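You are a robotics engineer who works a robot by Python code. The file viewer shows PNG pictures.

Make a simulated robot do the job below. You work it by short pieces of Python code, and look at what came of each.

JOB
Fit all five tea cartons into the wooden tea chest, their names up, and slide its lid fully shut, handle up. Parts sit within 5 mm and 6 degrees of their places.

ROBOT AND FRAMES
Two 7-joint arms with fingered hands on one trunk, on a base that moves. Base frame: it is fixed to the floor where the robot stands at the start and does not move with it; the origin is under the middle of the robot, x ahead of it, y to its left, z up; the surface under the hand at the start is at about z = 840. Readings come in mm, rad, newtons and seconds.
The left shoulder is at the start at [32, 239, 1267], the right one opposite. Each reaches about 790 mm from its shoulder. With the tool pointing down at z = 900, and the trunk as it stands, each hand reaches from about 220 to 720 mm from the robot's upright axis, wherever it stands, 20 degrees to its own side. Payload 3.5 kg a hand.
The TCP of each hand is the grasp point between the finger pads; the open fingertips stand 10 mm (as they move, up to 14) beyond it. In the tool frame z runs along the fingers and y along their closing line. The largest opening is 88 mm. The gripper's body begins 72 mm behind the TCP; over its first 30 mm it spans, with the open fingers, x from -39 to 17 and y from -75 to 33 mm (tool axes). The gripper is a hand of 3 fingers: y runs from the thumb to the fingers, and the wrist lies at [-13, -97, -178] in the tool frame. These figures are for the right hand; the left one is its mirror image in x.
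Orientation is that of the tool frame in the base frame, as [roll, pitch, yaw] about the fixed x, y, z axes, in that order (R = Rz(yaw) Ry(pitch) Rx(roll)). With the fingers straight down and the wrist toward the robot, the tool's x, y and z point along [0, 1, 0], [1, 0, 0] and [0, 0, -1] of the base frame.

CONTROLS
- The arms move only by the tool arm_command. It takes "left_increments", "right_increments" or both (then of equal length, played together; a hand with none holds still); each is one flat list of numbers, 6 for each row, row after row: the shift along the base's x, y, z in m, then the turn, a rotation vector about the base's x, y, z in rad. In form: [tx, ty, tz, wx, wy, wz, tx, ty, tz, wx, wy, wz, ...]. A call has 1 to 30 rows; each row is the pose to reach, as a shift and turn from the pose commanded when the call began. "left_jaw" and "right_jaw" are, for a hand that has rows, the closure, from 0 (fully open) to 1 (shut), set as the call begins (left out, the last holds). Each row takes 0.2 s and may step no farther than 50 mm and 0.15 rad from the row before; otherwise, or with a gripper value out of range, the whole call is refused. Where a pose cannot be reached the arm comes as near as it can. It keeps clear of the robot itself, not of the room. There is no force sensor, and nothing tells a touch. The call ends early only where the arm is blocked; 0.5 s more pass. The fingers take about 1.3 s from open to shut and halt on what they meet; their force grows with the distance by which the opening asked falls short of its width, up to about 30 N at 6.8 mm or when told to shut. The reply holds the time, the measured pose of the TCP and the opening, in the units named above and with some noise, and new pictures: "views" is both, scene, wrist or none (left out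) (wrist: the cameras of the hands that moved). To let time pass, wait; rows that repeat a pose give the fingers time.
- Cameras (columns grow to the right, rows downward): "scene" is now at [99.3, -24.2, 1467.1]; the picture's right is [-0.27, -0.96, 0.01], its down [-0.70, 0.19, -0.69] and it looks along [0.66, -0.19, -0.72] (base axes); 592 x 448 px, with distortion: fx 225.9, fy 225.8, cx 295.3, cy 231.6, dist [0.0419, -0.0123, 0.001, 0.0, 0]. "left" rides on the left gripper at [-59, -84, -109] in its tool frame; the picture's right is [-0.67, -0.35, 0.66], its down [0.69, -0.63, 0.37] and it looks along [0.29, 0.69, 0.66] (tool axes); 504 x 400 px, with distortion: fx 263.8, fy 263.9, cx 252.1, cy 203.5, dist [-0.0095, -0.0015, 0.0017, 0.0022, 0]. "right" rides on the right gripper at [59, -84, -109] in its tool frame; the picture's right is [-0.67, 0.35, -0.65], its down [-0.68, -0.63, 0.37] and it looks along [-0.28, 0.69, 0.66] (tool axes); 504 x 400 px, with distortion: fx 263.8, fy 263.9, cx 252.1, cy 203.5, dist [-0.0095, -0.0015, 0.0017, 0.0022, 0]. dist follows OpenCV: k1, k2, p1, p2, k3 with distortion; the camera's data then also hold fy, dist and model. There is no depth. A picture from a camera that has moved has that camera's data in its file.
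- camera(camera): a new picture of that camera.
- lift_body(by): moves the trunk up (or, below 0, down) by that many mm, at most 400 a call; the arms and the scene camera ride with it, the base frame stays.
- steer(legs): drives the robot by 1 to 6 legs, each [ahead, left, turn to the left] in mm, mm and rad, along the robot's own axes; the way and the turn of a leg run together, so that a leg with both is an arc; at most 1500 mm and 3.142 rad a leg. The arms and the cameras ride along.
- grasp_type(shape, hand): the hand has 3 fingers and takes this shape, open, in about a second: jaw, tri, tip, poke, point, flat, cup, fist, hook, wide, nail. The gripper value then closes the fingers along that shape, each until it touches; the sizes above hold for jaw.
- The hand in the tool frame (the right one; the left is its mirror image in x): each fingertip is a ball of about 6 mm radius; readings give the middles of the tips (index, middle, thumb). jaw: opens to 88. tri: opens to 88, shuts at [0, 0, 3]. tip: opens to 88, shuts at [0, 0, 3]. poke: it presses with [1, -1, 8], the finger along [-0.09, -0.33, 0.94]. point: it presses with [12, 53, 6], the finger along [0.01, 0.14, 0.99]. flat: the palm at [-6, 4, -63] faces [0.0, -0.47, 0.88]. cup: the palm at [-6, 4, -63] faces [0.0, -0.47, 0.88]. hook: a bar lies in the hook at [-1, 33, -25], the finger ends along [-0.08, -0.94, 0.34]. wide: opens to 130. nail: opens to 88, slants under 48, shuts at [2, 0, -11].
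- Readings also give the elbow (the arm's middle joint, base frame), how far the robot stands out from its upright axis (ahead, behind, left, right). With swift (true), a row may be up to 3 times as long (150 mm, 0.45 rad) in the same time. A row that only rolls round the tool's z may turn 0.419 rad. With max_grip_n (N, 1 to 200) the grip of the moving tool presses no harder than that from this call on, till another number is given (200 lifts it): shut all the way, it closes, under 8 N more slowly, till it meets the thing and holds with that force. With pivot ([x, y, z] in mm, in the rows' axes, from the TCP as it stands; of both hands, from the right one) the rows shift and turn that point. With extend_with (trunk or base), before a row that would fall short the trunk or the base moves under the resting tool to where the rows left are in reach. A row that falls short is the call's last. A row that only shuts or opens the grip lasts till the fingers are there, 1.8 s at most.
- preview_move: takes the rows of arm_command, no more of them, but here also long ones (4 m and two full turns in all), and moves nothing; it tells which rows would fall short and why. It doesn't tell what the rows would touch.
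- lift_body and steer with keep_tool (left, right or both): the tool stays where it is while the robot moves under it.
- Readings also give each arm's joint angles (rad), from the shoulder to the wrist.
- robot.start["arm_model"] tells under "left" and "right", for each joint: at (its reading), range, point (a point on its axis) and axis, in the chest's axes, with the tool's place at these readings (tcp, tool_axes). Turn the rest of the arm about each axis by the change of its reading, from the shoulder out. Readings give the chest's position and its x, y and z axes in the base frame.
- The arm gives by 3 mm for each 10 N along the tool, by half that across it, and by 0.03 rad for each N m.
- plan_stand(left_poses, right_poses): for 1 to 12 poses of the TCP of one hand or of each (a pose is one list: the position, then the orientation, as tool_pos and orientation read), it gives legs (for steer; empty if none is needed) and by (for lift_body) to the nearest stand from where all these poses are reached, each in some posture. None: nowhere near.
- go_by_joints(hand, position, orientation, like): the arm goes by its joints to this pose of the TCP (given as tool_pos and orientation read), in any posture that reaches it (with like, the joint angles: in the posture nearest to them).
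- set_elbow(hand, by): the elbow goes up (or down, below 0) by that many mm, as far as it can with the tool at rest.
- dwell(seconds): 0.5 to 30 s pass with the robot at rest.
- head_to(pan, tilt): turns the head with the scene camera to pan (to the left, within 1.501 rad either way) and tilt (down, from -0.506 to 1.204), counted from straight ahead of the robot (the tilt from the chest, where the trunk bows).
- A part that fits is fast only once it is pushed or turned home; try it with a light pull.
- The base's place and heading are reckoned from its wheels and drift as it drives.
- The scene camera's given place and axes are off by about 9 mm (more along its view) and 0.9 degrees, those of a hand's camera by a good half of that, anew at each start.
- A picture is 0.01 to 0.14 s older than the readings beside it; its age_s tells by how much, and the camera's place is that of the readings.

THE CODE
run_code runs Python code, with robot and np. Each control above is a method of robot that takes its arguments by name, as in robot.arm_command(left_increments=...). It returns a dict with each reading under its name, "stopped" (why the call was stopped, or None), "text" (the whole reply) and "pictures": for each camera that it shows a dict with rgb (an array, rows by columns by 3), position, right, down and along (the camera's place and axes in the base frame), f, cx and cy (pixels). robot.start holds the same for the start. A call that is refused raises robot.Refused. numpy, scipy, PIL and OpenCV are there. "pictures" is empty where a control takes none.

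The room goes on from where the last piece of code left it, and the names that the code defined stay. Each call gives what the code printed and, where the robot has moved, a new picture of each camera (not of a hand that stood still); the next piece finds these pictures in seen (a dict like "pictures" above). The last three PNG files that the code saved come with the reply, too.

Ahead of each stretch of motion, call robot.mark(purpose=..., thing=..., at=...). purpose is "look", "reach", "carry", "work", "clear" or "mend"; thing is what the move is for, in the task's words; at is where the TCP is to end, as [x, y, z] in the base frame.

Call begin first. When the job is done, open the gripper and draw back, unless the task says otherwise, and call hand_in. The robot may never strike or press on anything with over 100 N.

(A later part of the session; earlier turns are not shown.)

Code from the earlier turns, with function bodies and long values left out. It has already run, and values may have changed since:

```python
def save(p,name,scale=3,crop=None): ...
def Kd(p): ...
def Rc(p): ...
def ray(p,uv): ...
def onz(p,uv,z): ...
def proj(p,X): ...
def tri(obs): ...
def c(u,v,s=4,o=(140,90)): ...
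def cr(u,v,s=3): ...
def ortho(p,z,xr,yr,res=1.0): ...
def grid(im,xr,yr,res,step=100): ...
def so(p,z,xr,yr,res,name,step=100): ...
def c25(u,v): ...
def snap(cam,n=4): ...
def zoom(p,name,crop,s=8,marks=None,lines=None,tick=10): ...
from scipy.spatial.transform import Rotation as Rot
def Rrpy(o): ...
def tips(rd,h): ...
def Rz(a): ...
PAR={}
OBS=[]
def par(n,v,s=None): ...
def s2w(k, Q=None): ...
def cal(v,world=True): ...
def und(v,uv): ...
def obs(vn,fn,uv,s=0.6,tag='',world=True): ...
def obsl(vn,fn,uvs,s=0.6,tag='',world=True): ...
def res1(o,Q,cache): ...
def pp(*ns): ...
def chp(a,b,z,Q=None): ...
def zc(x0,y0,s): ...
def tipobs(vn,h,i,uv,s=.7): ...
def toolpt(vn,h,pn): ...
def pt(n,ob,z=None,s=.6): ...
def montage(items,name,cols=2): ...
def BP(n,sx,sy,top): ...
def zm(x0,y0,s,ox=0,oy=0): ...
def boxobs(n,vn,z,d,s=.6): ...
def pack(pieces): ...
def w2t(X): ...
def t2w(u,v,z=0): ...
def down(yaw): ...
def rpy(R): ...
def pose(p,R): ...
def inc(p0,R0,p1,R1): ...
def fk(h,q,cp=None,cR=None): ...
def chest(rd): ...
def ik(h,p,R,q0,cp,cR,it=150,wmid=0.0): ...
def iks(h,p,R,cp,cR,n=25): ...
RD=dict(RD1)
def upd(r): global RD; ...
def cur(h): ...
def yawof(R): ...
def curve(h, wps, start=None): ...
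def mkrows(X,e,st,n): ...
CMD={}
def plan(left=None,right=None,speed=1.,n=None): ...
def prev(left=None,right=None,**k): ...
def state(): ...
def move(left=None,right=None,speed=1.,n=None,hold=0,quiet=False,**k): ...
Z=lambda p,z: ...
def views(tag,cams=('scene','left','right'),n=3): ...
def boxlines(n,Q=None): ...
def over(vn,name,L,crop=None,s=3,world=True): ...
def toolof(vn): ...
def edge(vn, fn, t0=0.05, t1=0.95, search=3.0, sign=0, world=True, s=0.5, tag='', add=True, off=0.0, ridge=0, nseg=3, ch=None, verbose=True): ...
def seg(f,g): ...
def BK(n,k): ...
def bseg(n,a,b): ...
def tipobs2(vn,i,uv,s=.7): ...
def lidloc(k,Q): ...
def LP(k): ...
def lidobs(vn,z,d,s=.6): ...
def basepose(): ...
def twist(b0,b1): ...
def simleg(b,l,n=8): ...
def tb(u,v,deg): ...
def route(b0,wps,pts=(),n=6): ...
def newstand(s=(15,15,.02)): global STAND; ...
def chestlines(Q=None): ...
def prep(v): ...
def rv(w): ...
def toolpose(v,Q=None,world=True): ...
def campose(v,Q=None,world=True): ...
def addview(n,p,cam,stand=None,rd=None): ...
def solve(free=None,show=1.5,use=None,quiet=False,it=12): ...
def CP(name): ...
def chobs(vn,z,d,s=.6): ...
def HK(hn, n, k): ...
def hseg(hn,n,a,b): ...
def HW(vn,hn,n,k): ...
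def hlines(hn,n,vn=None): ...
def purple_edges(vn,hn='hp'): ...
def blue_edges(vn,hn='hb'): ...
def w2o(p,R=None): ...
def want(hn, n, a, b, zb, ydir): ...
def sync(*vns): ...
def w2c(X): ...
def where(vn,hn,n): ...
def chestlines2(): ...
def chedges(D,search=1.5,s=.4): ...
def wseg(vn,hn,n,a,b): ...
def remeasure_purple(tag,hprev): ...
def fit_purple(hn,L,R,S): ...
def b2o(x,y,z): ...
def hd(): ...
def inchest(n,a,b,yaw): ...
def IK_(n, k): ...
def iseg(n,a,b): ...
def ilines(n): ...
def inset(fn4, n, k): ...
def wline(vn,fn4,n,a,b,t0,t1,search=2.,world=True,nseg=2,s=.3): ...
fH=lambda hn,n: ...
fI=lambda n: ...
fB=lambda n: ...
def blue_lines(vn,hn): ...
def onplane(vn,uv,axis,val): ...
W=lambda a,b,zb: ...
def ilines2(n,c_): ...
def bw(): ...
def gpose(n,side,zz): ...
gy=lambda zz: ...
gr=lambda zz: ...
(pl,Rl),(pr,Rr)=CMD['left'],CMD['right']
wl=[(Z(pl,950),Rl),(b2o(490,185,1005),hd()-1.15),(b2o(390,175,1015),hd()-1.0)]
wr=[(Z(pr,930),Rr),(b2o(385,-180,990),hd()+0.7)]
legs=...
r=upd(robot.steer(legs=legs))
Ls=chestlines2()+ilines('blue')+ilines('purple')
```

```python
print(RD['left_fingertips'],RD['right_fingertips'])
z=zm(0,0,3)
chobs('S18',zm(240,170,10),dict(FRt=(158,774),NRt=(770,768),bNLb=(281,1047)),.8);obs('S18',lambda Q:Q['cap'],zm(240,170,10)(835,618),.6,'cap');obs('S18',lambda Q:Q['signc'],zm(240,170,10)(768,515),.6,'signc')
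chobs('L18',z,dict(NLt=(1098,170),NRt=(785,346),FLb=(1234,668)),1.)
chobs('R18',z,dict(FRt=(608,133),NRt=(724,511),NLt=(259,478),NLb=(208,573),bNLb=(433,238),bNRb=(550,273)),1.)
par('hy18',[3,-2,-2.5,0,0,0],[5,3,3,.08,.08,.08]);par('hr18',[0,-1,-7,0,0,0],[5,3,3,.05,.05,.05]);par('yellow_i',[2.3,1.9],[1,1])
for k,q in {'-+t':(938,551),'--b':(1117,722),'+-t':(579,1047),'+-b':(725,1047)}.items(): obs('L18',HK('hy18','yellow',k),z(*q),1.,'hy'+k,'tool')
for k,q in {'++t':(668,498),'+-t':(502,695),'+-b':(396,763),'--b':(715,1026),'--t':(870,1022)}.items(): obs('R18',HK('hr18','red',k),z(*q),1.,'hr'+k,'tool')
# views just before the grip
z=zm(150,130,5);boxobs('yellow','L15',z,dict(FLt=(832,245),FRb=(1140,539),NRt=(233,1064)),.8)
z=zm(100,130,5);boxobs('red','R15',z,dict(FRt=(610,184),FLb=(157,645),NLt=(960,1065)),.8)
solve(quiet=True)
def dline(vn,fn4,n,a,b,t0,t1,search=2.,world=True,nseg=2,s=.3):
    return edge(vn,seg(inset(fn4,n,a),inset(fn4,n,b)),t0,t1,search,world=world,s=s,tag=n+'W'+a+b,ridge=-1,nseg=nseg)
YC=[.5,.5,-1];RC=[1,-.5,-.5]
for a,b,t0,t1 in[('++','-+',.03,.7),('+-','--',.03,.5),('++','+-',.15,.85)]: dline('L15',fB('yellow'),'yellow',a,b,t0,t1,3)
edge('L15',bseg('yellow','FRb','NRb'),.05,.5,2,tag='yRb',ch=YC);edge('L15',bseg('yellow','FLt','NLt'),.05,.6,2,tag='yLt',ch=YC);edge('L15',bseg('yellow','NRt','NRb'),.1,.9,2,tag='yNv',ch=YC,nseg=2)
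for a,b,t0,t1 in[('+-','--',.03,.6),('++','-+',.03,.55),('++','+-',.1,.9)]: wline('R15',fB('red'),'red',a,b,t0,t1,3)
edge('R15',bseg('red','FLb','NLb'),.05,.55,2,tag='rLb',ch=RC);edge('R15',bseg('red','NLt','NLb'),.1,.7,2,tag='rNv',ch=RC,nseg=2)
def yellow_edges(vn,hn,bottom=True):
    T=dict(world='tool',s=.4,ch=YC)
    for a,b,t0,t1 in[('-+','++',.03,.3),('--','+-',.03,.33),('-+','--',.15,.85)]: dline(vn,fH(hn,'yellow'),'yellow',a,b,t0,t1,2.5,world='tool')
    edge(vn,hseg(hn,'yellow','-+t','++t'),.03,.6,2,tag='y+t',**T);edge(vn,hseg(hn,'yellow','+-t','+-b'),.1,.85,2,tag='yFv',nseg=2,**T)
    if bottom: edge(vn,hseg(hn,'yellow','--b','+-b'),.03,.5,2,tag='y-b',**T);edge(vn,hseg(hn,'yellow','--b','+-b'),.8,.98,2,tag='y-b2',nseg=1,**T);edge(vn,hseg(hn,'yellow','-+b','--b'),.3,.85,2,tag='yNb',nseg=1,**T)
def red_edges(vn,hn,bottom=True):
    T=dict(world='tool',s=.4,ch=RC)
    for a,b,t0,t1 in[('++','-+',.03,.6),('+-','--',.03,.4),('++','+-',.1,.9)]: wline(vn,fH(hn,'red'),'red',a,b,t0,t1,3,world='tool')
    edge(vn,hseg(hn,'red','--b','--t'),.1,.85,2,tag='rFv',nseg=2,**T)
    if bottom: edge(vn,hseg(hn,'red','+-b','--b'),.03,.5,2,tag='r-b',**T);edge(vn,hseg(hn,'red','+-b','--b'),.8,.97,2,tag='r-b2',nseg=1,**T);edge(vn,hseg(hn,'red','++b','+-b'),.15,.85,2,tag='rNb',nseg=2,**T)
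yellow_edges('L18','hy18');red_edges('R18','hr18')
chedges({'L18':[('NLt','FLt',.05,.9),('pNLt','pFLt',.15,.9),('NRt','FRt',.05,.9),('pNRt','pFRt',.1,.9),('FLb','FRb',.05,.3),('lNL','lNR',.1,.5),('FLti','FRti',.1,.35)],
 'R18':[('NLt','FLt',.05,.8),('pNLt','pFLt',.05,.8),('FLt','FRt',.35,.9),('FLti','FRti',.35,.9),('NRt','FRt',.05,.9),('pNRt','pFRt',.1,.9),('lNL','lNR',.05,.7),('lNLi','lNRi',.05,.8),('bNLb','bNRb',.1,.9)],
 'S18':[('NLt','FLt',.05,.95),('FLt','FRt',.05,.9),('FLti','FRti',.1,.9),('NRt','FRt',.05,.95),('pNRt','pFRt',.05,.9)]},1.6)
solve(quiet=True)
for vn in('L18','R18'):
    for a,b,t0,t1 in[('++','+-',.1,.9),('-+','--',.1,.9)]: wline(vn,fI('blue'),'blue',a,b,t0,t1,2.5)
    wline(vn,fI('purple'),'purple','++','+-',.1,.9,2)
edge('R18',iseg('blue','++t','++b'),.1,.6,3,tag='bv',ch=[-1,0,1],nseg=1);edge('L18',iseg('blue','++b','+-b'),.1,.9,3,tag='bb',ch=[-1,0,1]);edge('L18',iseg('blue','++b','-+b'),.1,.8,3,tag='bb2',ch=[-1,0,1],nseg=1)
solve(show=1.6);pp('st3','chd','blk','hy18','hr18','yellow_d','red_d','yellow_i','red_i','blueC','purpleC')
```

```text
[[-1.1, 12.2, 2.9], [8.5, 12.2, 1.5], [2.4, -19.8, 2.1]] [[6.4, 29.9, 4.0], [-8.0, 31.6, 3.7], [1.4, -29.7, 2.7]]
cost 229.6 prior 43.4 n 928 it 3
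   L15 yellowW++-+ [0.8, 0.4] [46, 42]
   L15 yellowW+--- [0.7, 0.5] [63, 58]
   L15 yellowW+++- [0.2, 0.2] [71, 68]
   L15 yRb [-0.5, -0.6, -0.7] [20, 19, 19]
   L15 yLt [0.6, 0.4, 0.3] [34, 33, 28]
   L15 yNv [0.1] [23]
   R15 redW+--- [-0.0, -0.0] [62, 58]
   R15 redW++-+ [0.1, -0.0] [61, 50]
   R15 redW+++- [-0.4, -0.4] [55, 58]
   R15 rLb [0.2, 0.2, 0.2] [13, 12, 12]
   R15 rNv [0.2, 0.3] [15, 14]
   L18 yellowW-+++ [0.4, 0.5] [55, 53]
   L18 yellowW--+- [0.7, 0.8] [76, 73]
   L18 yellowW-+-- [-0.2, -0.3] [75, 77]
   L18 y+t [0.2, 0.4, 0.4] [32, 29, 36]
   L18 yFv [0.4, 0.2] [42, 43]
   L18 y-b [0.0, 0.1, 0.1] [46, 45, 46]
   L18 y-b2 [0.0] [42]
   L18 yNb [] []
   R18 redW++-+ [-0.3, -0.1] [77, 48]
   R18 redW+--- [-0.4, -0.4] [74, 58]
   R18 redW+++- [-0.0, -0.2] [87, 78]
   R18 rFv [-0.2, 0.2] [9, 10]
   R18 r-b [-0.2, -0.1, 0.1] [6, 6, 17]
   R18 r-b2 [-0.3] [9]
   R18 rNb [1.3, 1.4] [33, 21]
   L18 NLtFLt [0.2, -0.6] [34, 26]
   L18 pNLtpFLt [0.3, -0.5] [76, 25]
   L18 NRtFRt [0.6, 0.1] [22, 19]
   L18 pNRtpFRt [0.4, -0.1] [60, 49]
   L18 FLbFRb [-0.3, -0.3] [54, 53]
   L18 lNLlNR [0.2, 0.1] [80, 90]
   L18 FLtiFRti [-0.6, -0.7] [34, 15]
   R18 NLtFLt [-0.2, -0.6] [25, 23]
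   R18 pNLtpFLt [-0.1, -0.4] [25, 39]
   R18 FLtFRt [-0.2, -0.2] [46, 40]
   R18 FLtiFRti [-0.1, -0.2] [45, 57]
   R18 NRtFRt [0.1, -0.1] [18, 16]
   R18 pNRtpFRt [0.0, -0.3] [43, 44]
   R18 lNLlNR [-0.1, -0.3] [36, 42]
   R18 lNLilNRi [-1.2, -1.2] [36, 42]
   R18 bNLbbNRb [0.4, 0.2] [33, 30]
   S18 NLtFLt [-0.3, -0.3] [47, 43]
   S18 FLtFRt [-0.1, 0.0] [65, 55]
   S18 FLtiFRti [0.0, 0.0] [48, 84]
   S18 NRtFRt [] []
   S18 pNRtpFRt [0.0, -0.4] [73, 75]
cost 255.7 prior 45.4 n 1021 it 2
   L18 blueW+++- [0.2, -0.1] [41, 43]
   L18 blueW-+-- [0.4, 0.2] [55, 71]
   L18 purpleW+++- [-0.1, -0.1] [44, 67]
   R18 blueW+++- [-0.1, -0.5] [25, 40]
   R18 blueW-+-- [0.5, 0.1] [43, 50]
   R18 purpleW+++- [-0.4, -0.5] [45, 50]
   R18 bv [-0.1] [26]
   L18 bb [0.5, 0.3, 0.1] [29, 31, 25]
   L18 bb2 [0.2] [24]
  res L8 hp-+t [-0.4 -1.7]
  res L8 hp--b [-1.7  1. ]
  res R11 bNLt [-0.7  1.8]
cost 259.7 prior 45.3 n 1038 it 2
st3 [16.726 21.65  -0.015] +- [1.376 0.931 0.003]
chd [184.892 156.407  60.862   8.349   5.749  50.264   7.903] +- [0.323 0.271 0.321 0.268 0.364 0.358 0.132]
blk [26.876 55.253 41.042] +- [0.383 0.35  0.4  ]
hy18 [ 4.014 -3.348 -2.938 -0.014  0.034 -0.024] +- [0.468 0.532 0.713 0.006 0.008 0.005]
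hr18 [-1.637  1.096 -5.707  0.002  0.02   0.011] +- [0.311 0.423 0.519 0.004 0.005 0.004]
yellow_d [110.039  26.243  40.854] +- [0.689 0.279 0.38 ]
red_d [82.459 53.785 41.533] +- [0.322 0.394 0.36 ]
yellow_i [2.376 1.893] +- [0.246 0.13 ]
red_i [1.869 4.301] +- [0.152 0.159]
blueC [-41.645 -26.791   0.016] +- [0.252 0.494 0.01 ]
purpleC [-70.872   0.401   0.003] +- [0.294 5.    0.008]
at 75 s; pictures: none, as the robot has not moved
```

```python
sync('R18','L18')
W=lambda a,b,zb,hn='hr18':want(hn,'red',a,b,zb,-np.pi/2)
p1,R1_=W(14.5,-16.5,56)
wr=[W(-5,-16,85),W(14.5,-16.5,56)]
prev(right=wr,speed=.7)
robot.mark(purpose="carry",thing="rooibos tea carton into the tea chest",at=[float(x) for x in p1])
r=move(right=wr,speed=.7);views('19');par('hr19',PAR['hr18'],[3,2,2,.04,.04,.06]);where('R19','hr19','red')
Ls=chestlines2()+ilines('blue')+hlines('hr19','red','R19')
over('R19','a.png',Ls,(20,60,400,400),4);over('L19','b.png',Ls,(230,30,430,250),6)
```

```text
11 rows; every row is in reach
right fingertips at the last pose, as now bent (base frame): [[688.0, -65.0, 930.0], [674.0, -61.0, 931.0], [702.0, -6.0, 931.0]]
right err [ 2.2 -0.6 -0.2] [0.002 0.002 0.005]
["right joints allow a turn about the tool's z of: [0.524, -3.316]"]
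left [ 844.6  -40.  1016.5] yaw -2.900 tilt [ 0.004 -0.003 -0.   ] w 16.2 q [0.496, 1.002, -0.483, 2.189, 1.611, -1.433, 0.368] el [1199.7, 74.7, 1127.8]
right [693.2 -35.2 933.6] yaw -1.883 tilt [-0.    -0.023  0.   ] w 42.3 q [0.686, 0.147, -0.901, 1.742, 0.724, -2.063, 1.766] el [506.3, 244.4, 1035.9]
t 77.7 base [803.2, 380.3, -1.899] chest [811.3, 398.0, 1264.5] [-0.3217, -0.9461, -0.0384] trunk [-340.0, 114.0] out [488.0, 259.0, 551.0, 309.0]
red bottom [[58.0, -42.8, 56.3], [57.7, 10.9, 56.5], [-24.8, 10.5, 56.7], [-24.5, -43.3, 56.6]] mid [ 16.6 -16.2  56.5] top mid [ 16.7 -16.3  98.1]
at 78 s; pictures: scene, right, a.png, b.png
```

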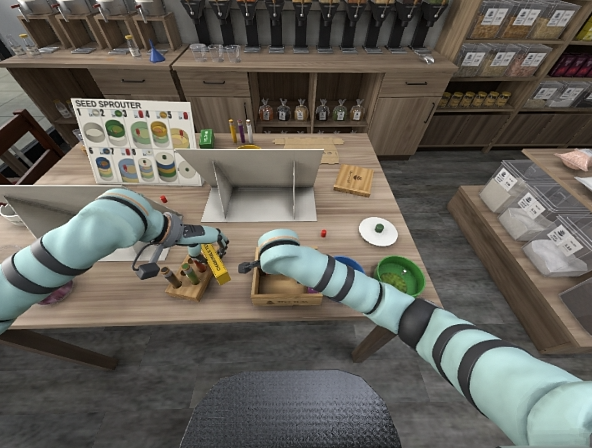

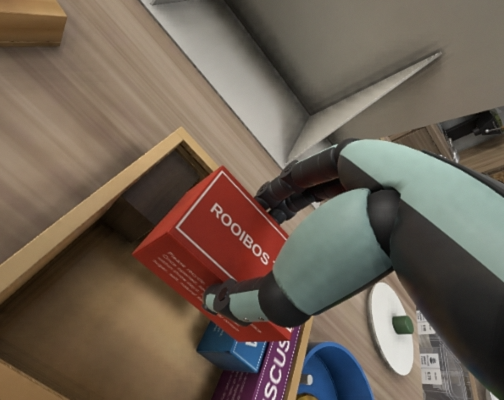

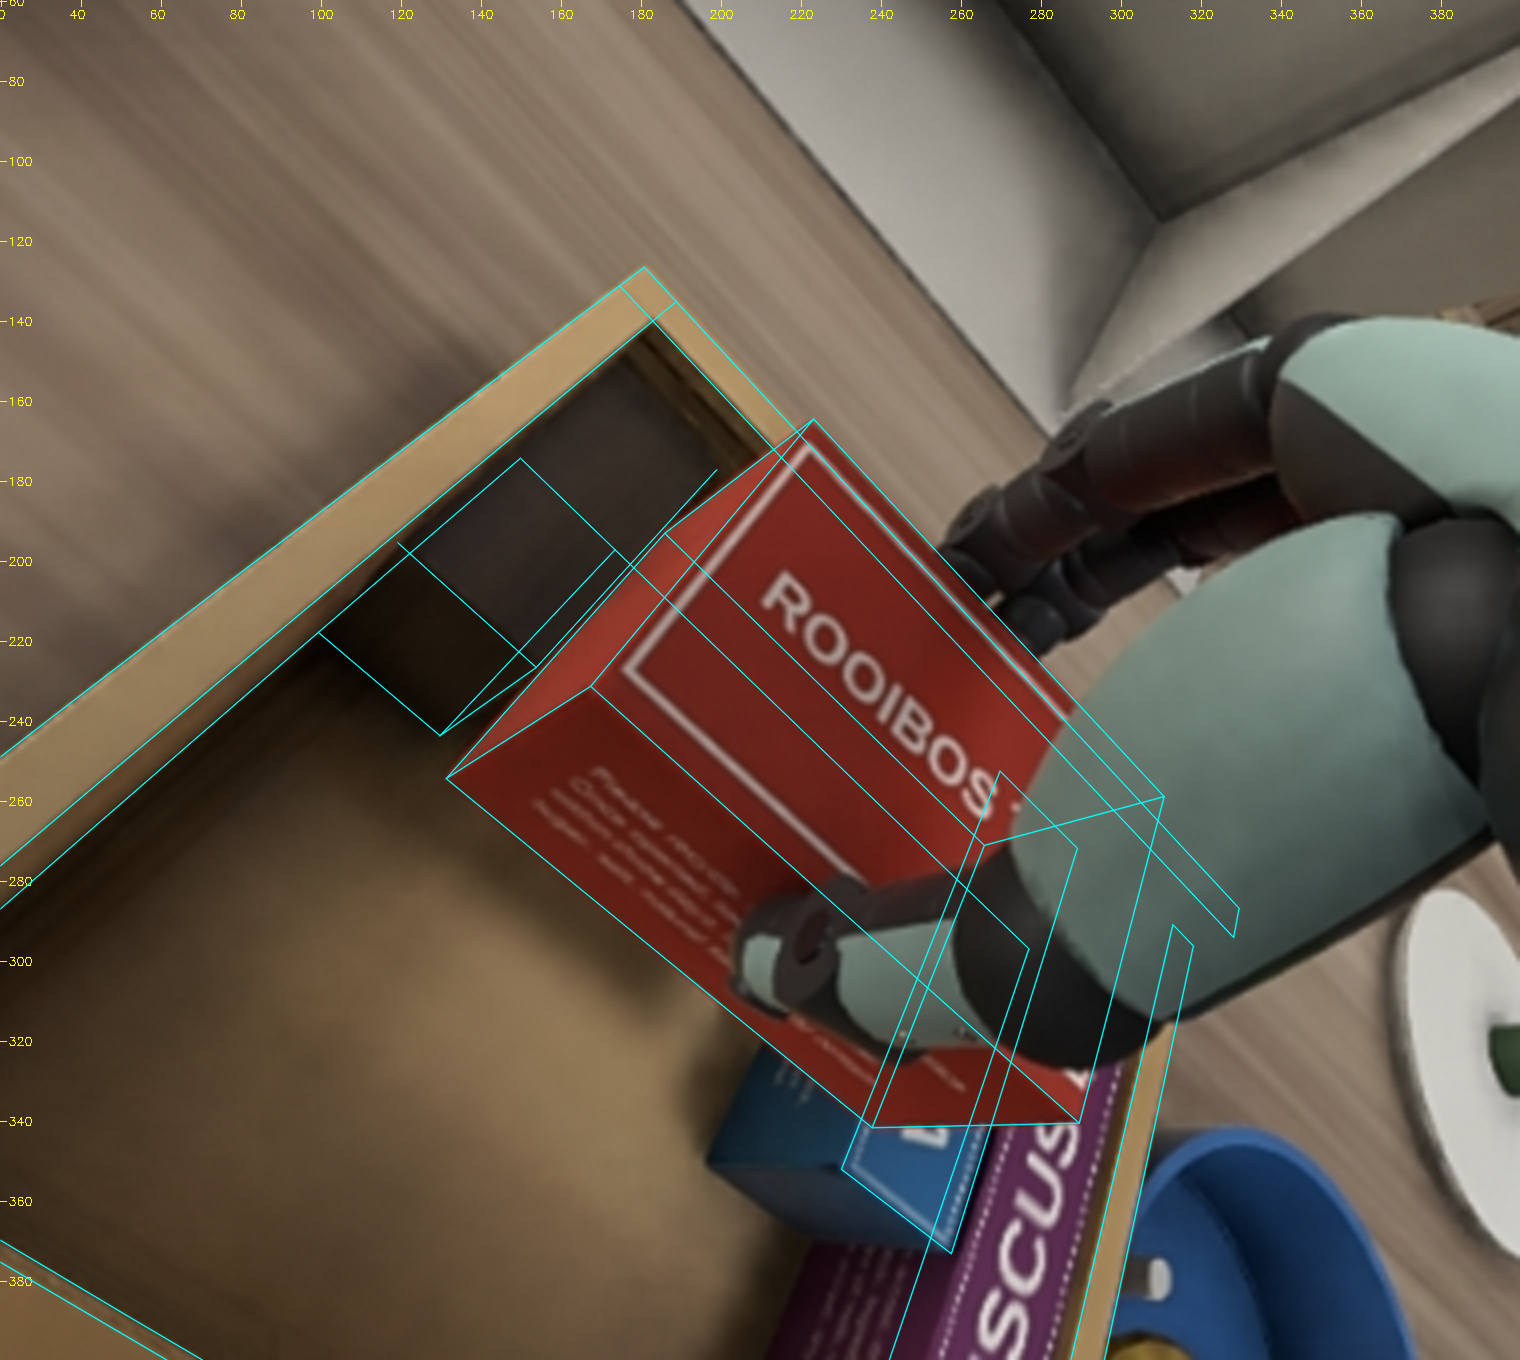

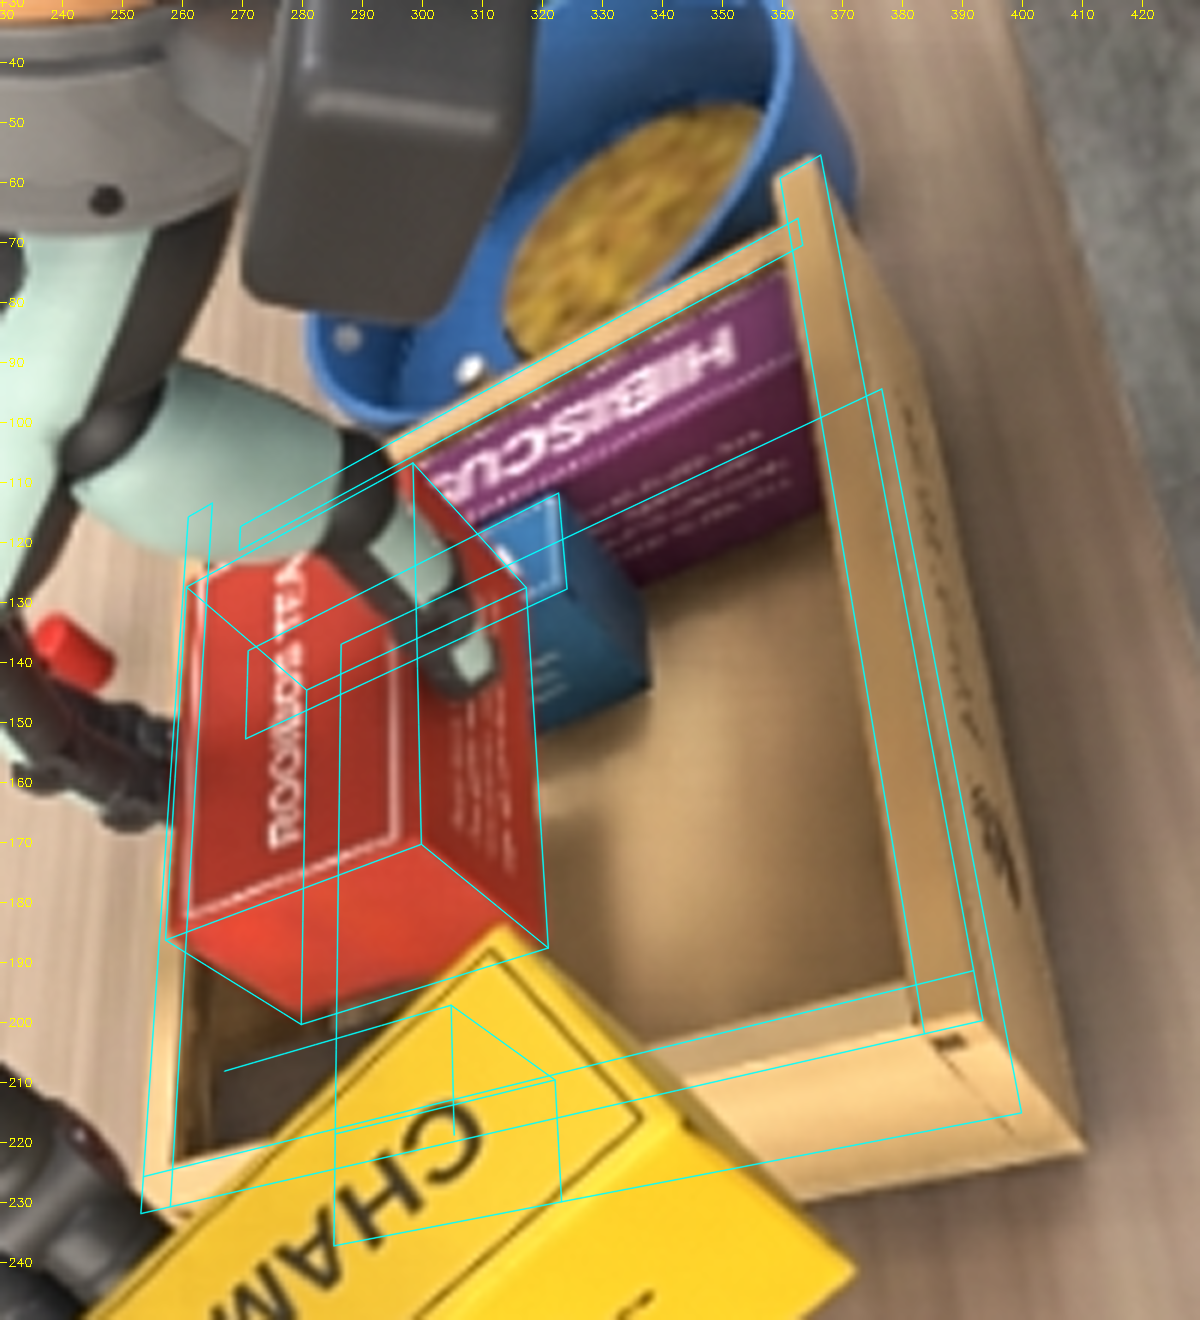

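```python
red_edges('R19','hr19')
chedges({'R19':[('FLt','FRt',.3,.95),('FLti','FRti',.3,.9),('NRt','FRt',.8,.97),('pNRt','pFRt',.8,.92),('lNL','lNR',.4,.6)]},1.6)
for a,b,t0,t1 in[('++','-+',.15,.85),('++','+-',.02,.12)]: wline('R19',fI('blue'),'blue',a,b,t0,t1,2,nseg=1)
solve(show=1.8);pp('hr19','blueC');where('R19','hr19','red')
sync('R19');W=lambda a,b,zb:want('hr19','red',a,b,zb,-np.pi/2)
robot.mark(purpose="carry",thing="rooibos tea carton into the tea chest",at=[float(x) for x in W(12.6,-16.5,6.2)[0]])
r=move(right=[W(14.3,-16.5,50),W(14.3,-16.5,12),W(13,-16.5,8),W(8.3,-16.5,7.5)],n=8)
views('20',('left','right'));par('hr20',PAR['hr19'],[3,2,2,.04,.04,.06]);where('R20','hr20','red')
Ls=chestlines2()+ilines2('blue',[-45.4,-26.8,0])+hlines('hr20','red','R20')
over('R20','a.png',Ls,(20,60,400,400),4);over('L20','b.png',Ls,(230,30,430,250),6)
```

```text
R19 redW++-+ [0.2, 0.2] [72, 67]
   R19 redW+--- [-0.1, -0.2] [63, 62]
   R19 redW+++- [-0.0, -0.0] [71, 61]
   R19 rFv [0.1, 0.3] [31, 23]
   R19 r-b [0.2, 0.2, 0.1] [13, 14, 14]
   R19 r-b2 [0.2] [31]
   R19 rNb [0.2, 0.6] [24, 24]
   R19 FLtFRt [0.0, -0.2] [42, 39]
   R19 FLtiFRti [-0.3, -0.2] [33, 46]
   R19 NRtFRt [0.7, 0.7] [12, 13]
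   R19 pNRtpFRt [0.6, 0.6] [53, 55]
   R19 lNLlNR [-0.4, -0.4] [46, 42]
   R19 blueW++-+ [0.1] [39]
   R19 blueW+++- [-0.2] [22]
  res R11 bNLt [-0.7  1.8]
cost 263.2 prior 45.2 n 1064 it 1
hr19 [-1.632  1.094 -5.628  0.006  0.023  0.012] +- [0.303 0.406 0.508 0.005 0.005 0.004]
blueC [-41.646 -26.518   0.017] +- [0.224 0.389 0.008]
red bottom [[58.1, -42.3, 56.2], [57.8, 11.5, 56.6], [-24.8, 11.0, 56.7], [-24.5, -42.8, 56.3]] mid [ 16.6 -15.7  56.4] top mid [ 16.7 -15.9  98. ]
right err [ 0.6 -0.4 -0.2] [-0.003 -0.001 -0.003]
["right joints allow a turn about the tool's z of: [0.698, -2.967]"]
left [ 846.1  -40.  1015.9] yaw -2.898 tilt [ 0.002 -0.003 -0.   ] w 15.9 q [0.497, 1.002, -0.485, 2.189, 1.609, -1.433, 0.37] el [1199.7, 74.7, 1127.8]
right [685.6 -33.2 885.1] yaw -1.891 tilt [-0.008 -0.022  0.   ] w 42.3 q [0.665, 0.199, -0.997, 1.663, 0.62, -1.866, 1.759] el [495.4, 254.4, 1028.8]
t 79.6 base [803.2, 380.3, -1.899] chest [811.6, 397.2, 1264.9] [-0.3215, -0.9461, -0.0385] trunk [-340.0, 114.0] out [489.0, 259.0, 552.0, 314.0]
red bottom [[50.4, -44.3, 8.0], [50.5, 9.5, 7.9], [-32.0, 9.7, 8.0], [-32.1, -44.1, 8.0]] mid [  9.2 -17.3   8. ] top mid [  9.2 -17.2  49.5]
at 80 s; pictures: scene, right, a.png, b.png
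```

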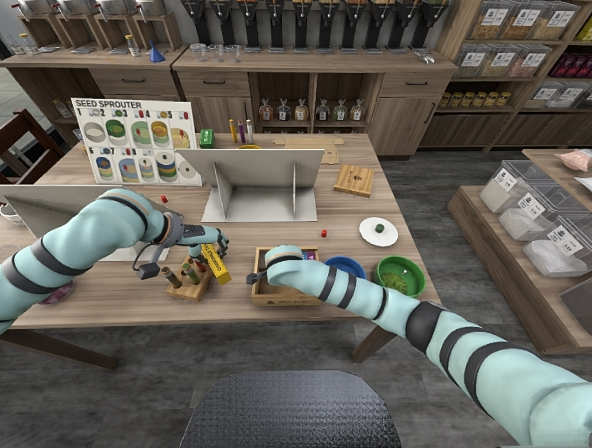

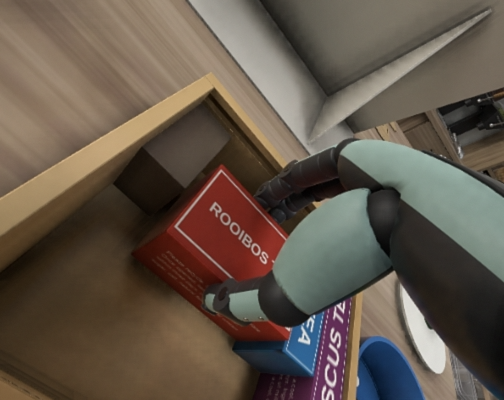

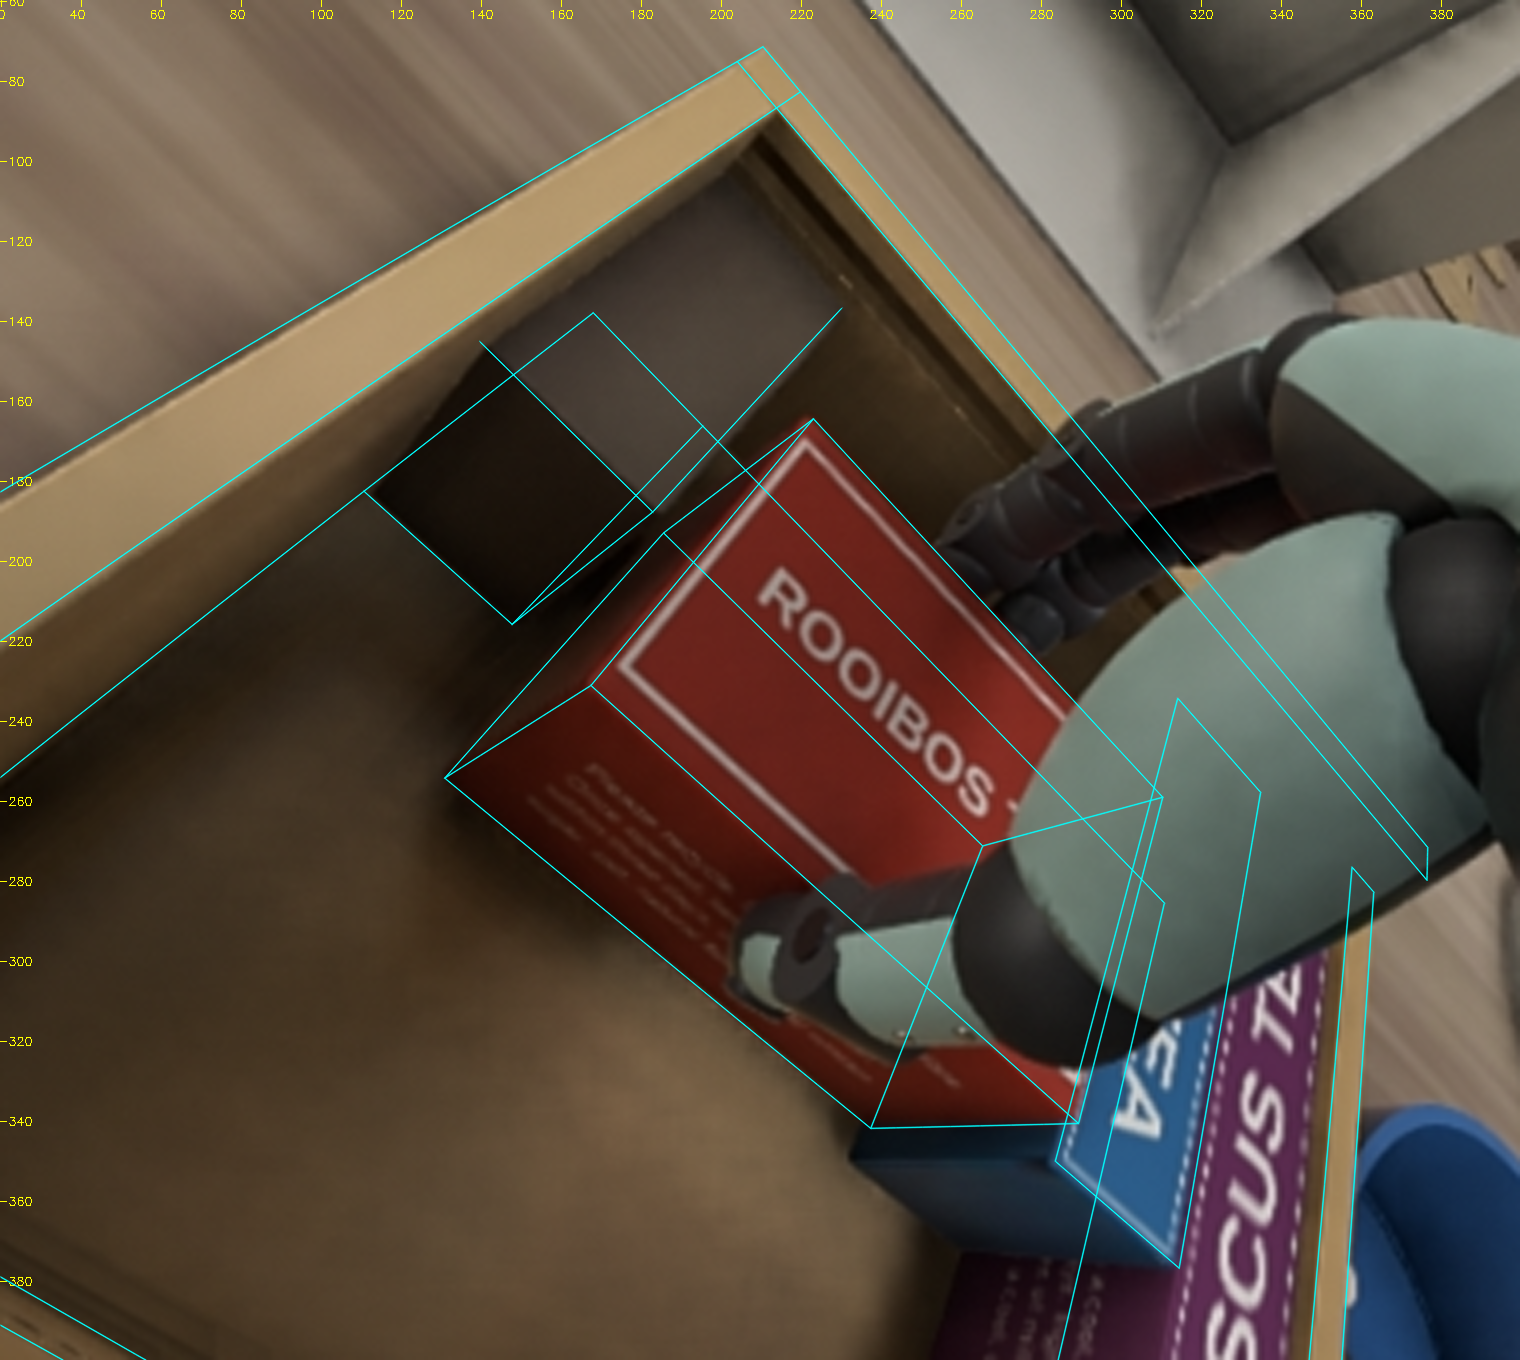

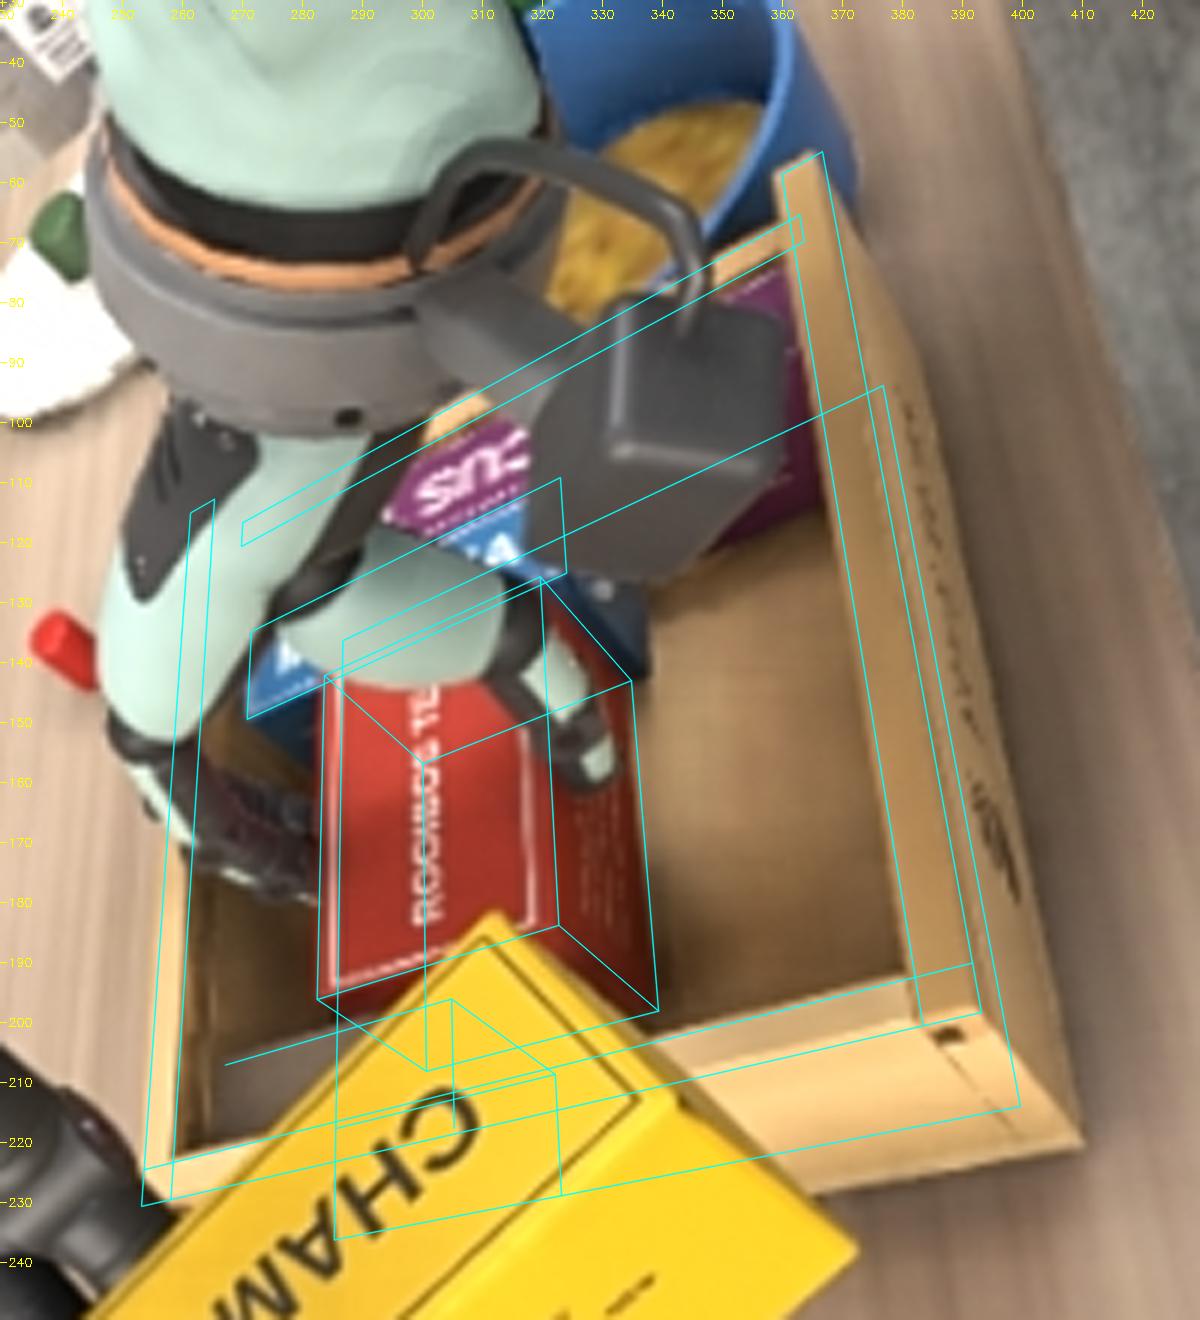

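```python
def move2(left,right,dl=0,dr=0,speed=.8,**k):
    A={};cs={}
    for h,w,d in(('left',left,dl),('right',right,dr)):
        a,c_=plan(**{h:w},speed=speed);A[h+'_increments']=[0.]*6*d+a[h+'_increments'];cs.update(c_)
    n=max(len(x) for x in A.values())
    for key in A: A[key]=A[key]+A[key][-6:]*((n-len(A[key]))//6)
    t=robot.preview_move(**A)['text'];assert 'every row is in reach' in t,t
    r=upd(robot.arm_command(**A,**k))
    for h,(X,e,st) in cs.items():
        CMD[h]=(X[-1,:3].copy(),down(X[-1,3])@Rot.from_rotvec(X[-1,4:]).as_matrix());print(h,'err',cur(h)[0]-CMD[h][0])
    state();return r
sync('R20','L20');W=lambda a,b,zb:want('hr20','red',a,b,zb,-np.pi/2)
pr,Rr=W(12.3,-17,6.0)
r=move(right=[(pr,Rr)],n=2,quiet=True)
robot.mark(purpose="clear",thing="rooibos tea carton",at=[float(x) for x in b2o(375,-200,985)])
r=upd(robot.arm_command(right_increments=[0.]*6,right_jaw=0.31));print(RD['right_grip_width'])
WY=lambda a,b,zb,hn='hy18':want(hn,'yellow',a,b,zb,-np.pi/2)
wr=[(Z(pr,935),Rr),(b2o(395,-90,975),hd()+.5),(b2o(375,-200,985),hd()+1.1)]
wl=[WY(75,25,115),WY(26,29,66)]
robot.mark(purpose="carry",thing="chamomile tea carton into the tea chest",at=[float(x) for x in wl[-1][0]])
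r=move2(wl,wr,dl=4)
views('21');par('hy21',PAR['hy18'],[4,3,3,.08,.08,.08]);where('L21','hy21','yellow');print(RD['left_fingertips'])
OBS[:]=[o for o in OBS if not(o['tag'].startswith(('blueW','purpleW','bv','bb')) and o['v'] in('L18','R18','R19'))]
inchest('blue',-45.3,-26.7,0);inchest('red',12.3,-17,0)
Ls=chestlines2()[:4]+ilines('blue')+ilines('red')+hlines('hy21','yellow','L21')
over('L21','a.png',Ls,(130,90,504,400),4);over('R21','b.png',Ls,(100,0,330,200),6)
```

```text
right err [-2.6  1.1 -1.1] [-0.002  0.001 -0.003]
["right joints allow a turn about the tool's z of: [0.698, -2.967]"]
62.5
left err [-4.1  2.1  0.4]
right err [-3.4  1.8  0.1]
left [705.6   4.5 946.4] yaw -1.930 tilt [ 0.015 -0.026 -0.   ] w 16.4 q [0.682, 0.431, -0.991, 2.063, 0.932, -2.114, 1.965] el [1032.9, 63.1, 1052.9]
right [489.6  91.6 985.1] yaw -0.804 tilt [-0.004  0.008 -0.   ] w 62.1 q [0.422, 1.11, -0.527, 2.129, 1.674, -1.239, 0.072] el [294.4, 413.0, 1140.2]
t 86.3 base [803.2, 380.3, -1.899] chest [807.9, 397.8, 1264.3] [-0.3217, -0.9461, -0.0382] trunk [-340.0, 114.0] out [437.0, 259.0, 383.0, 571.0]
yellow bottom [[77.1, 16.4, 67.5], [77.2, 42.7, 67.6], [-32.8, 43.3, 66.8], [-33.0, 17.0, 66.7]] mid [22.1 29.9 67.2] top mid [ 21.8  29.8 108. ]
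[[-4.8, 13.4, 2.8], [10.8, 14.3, 3.4], [3.0, -18.6, 2.0]]
at 86 s; pictures: scene, right, left, a.png, b.png
```

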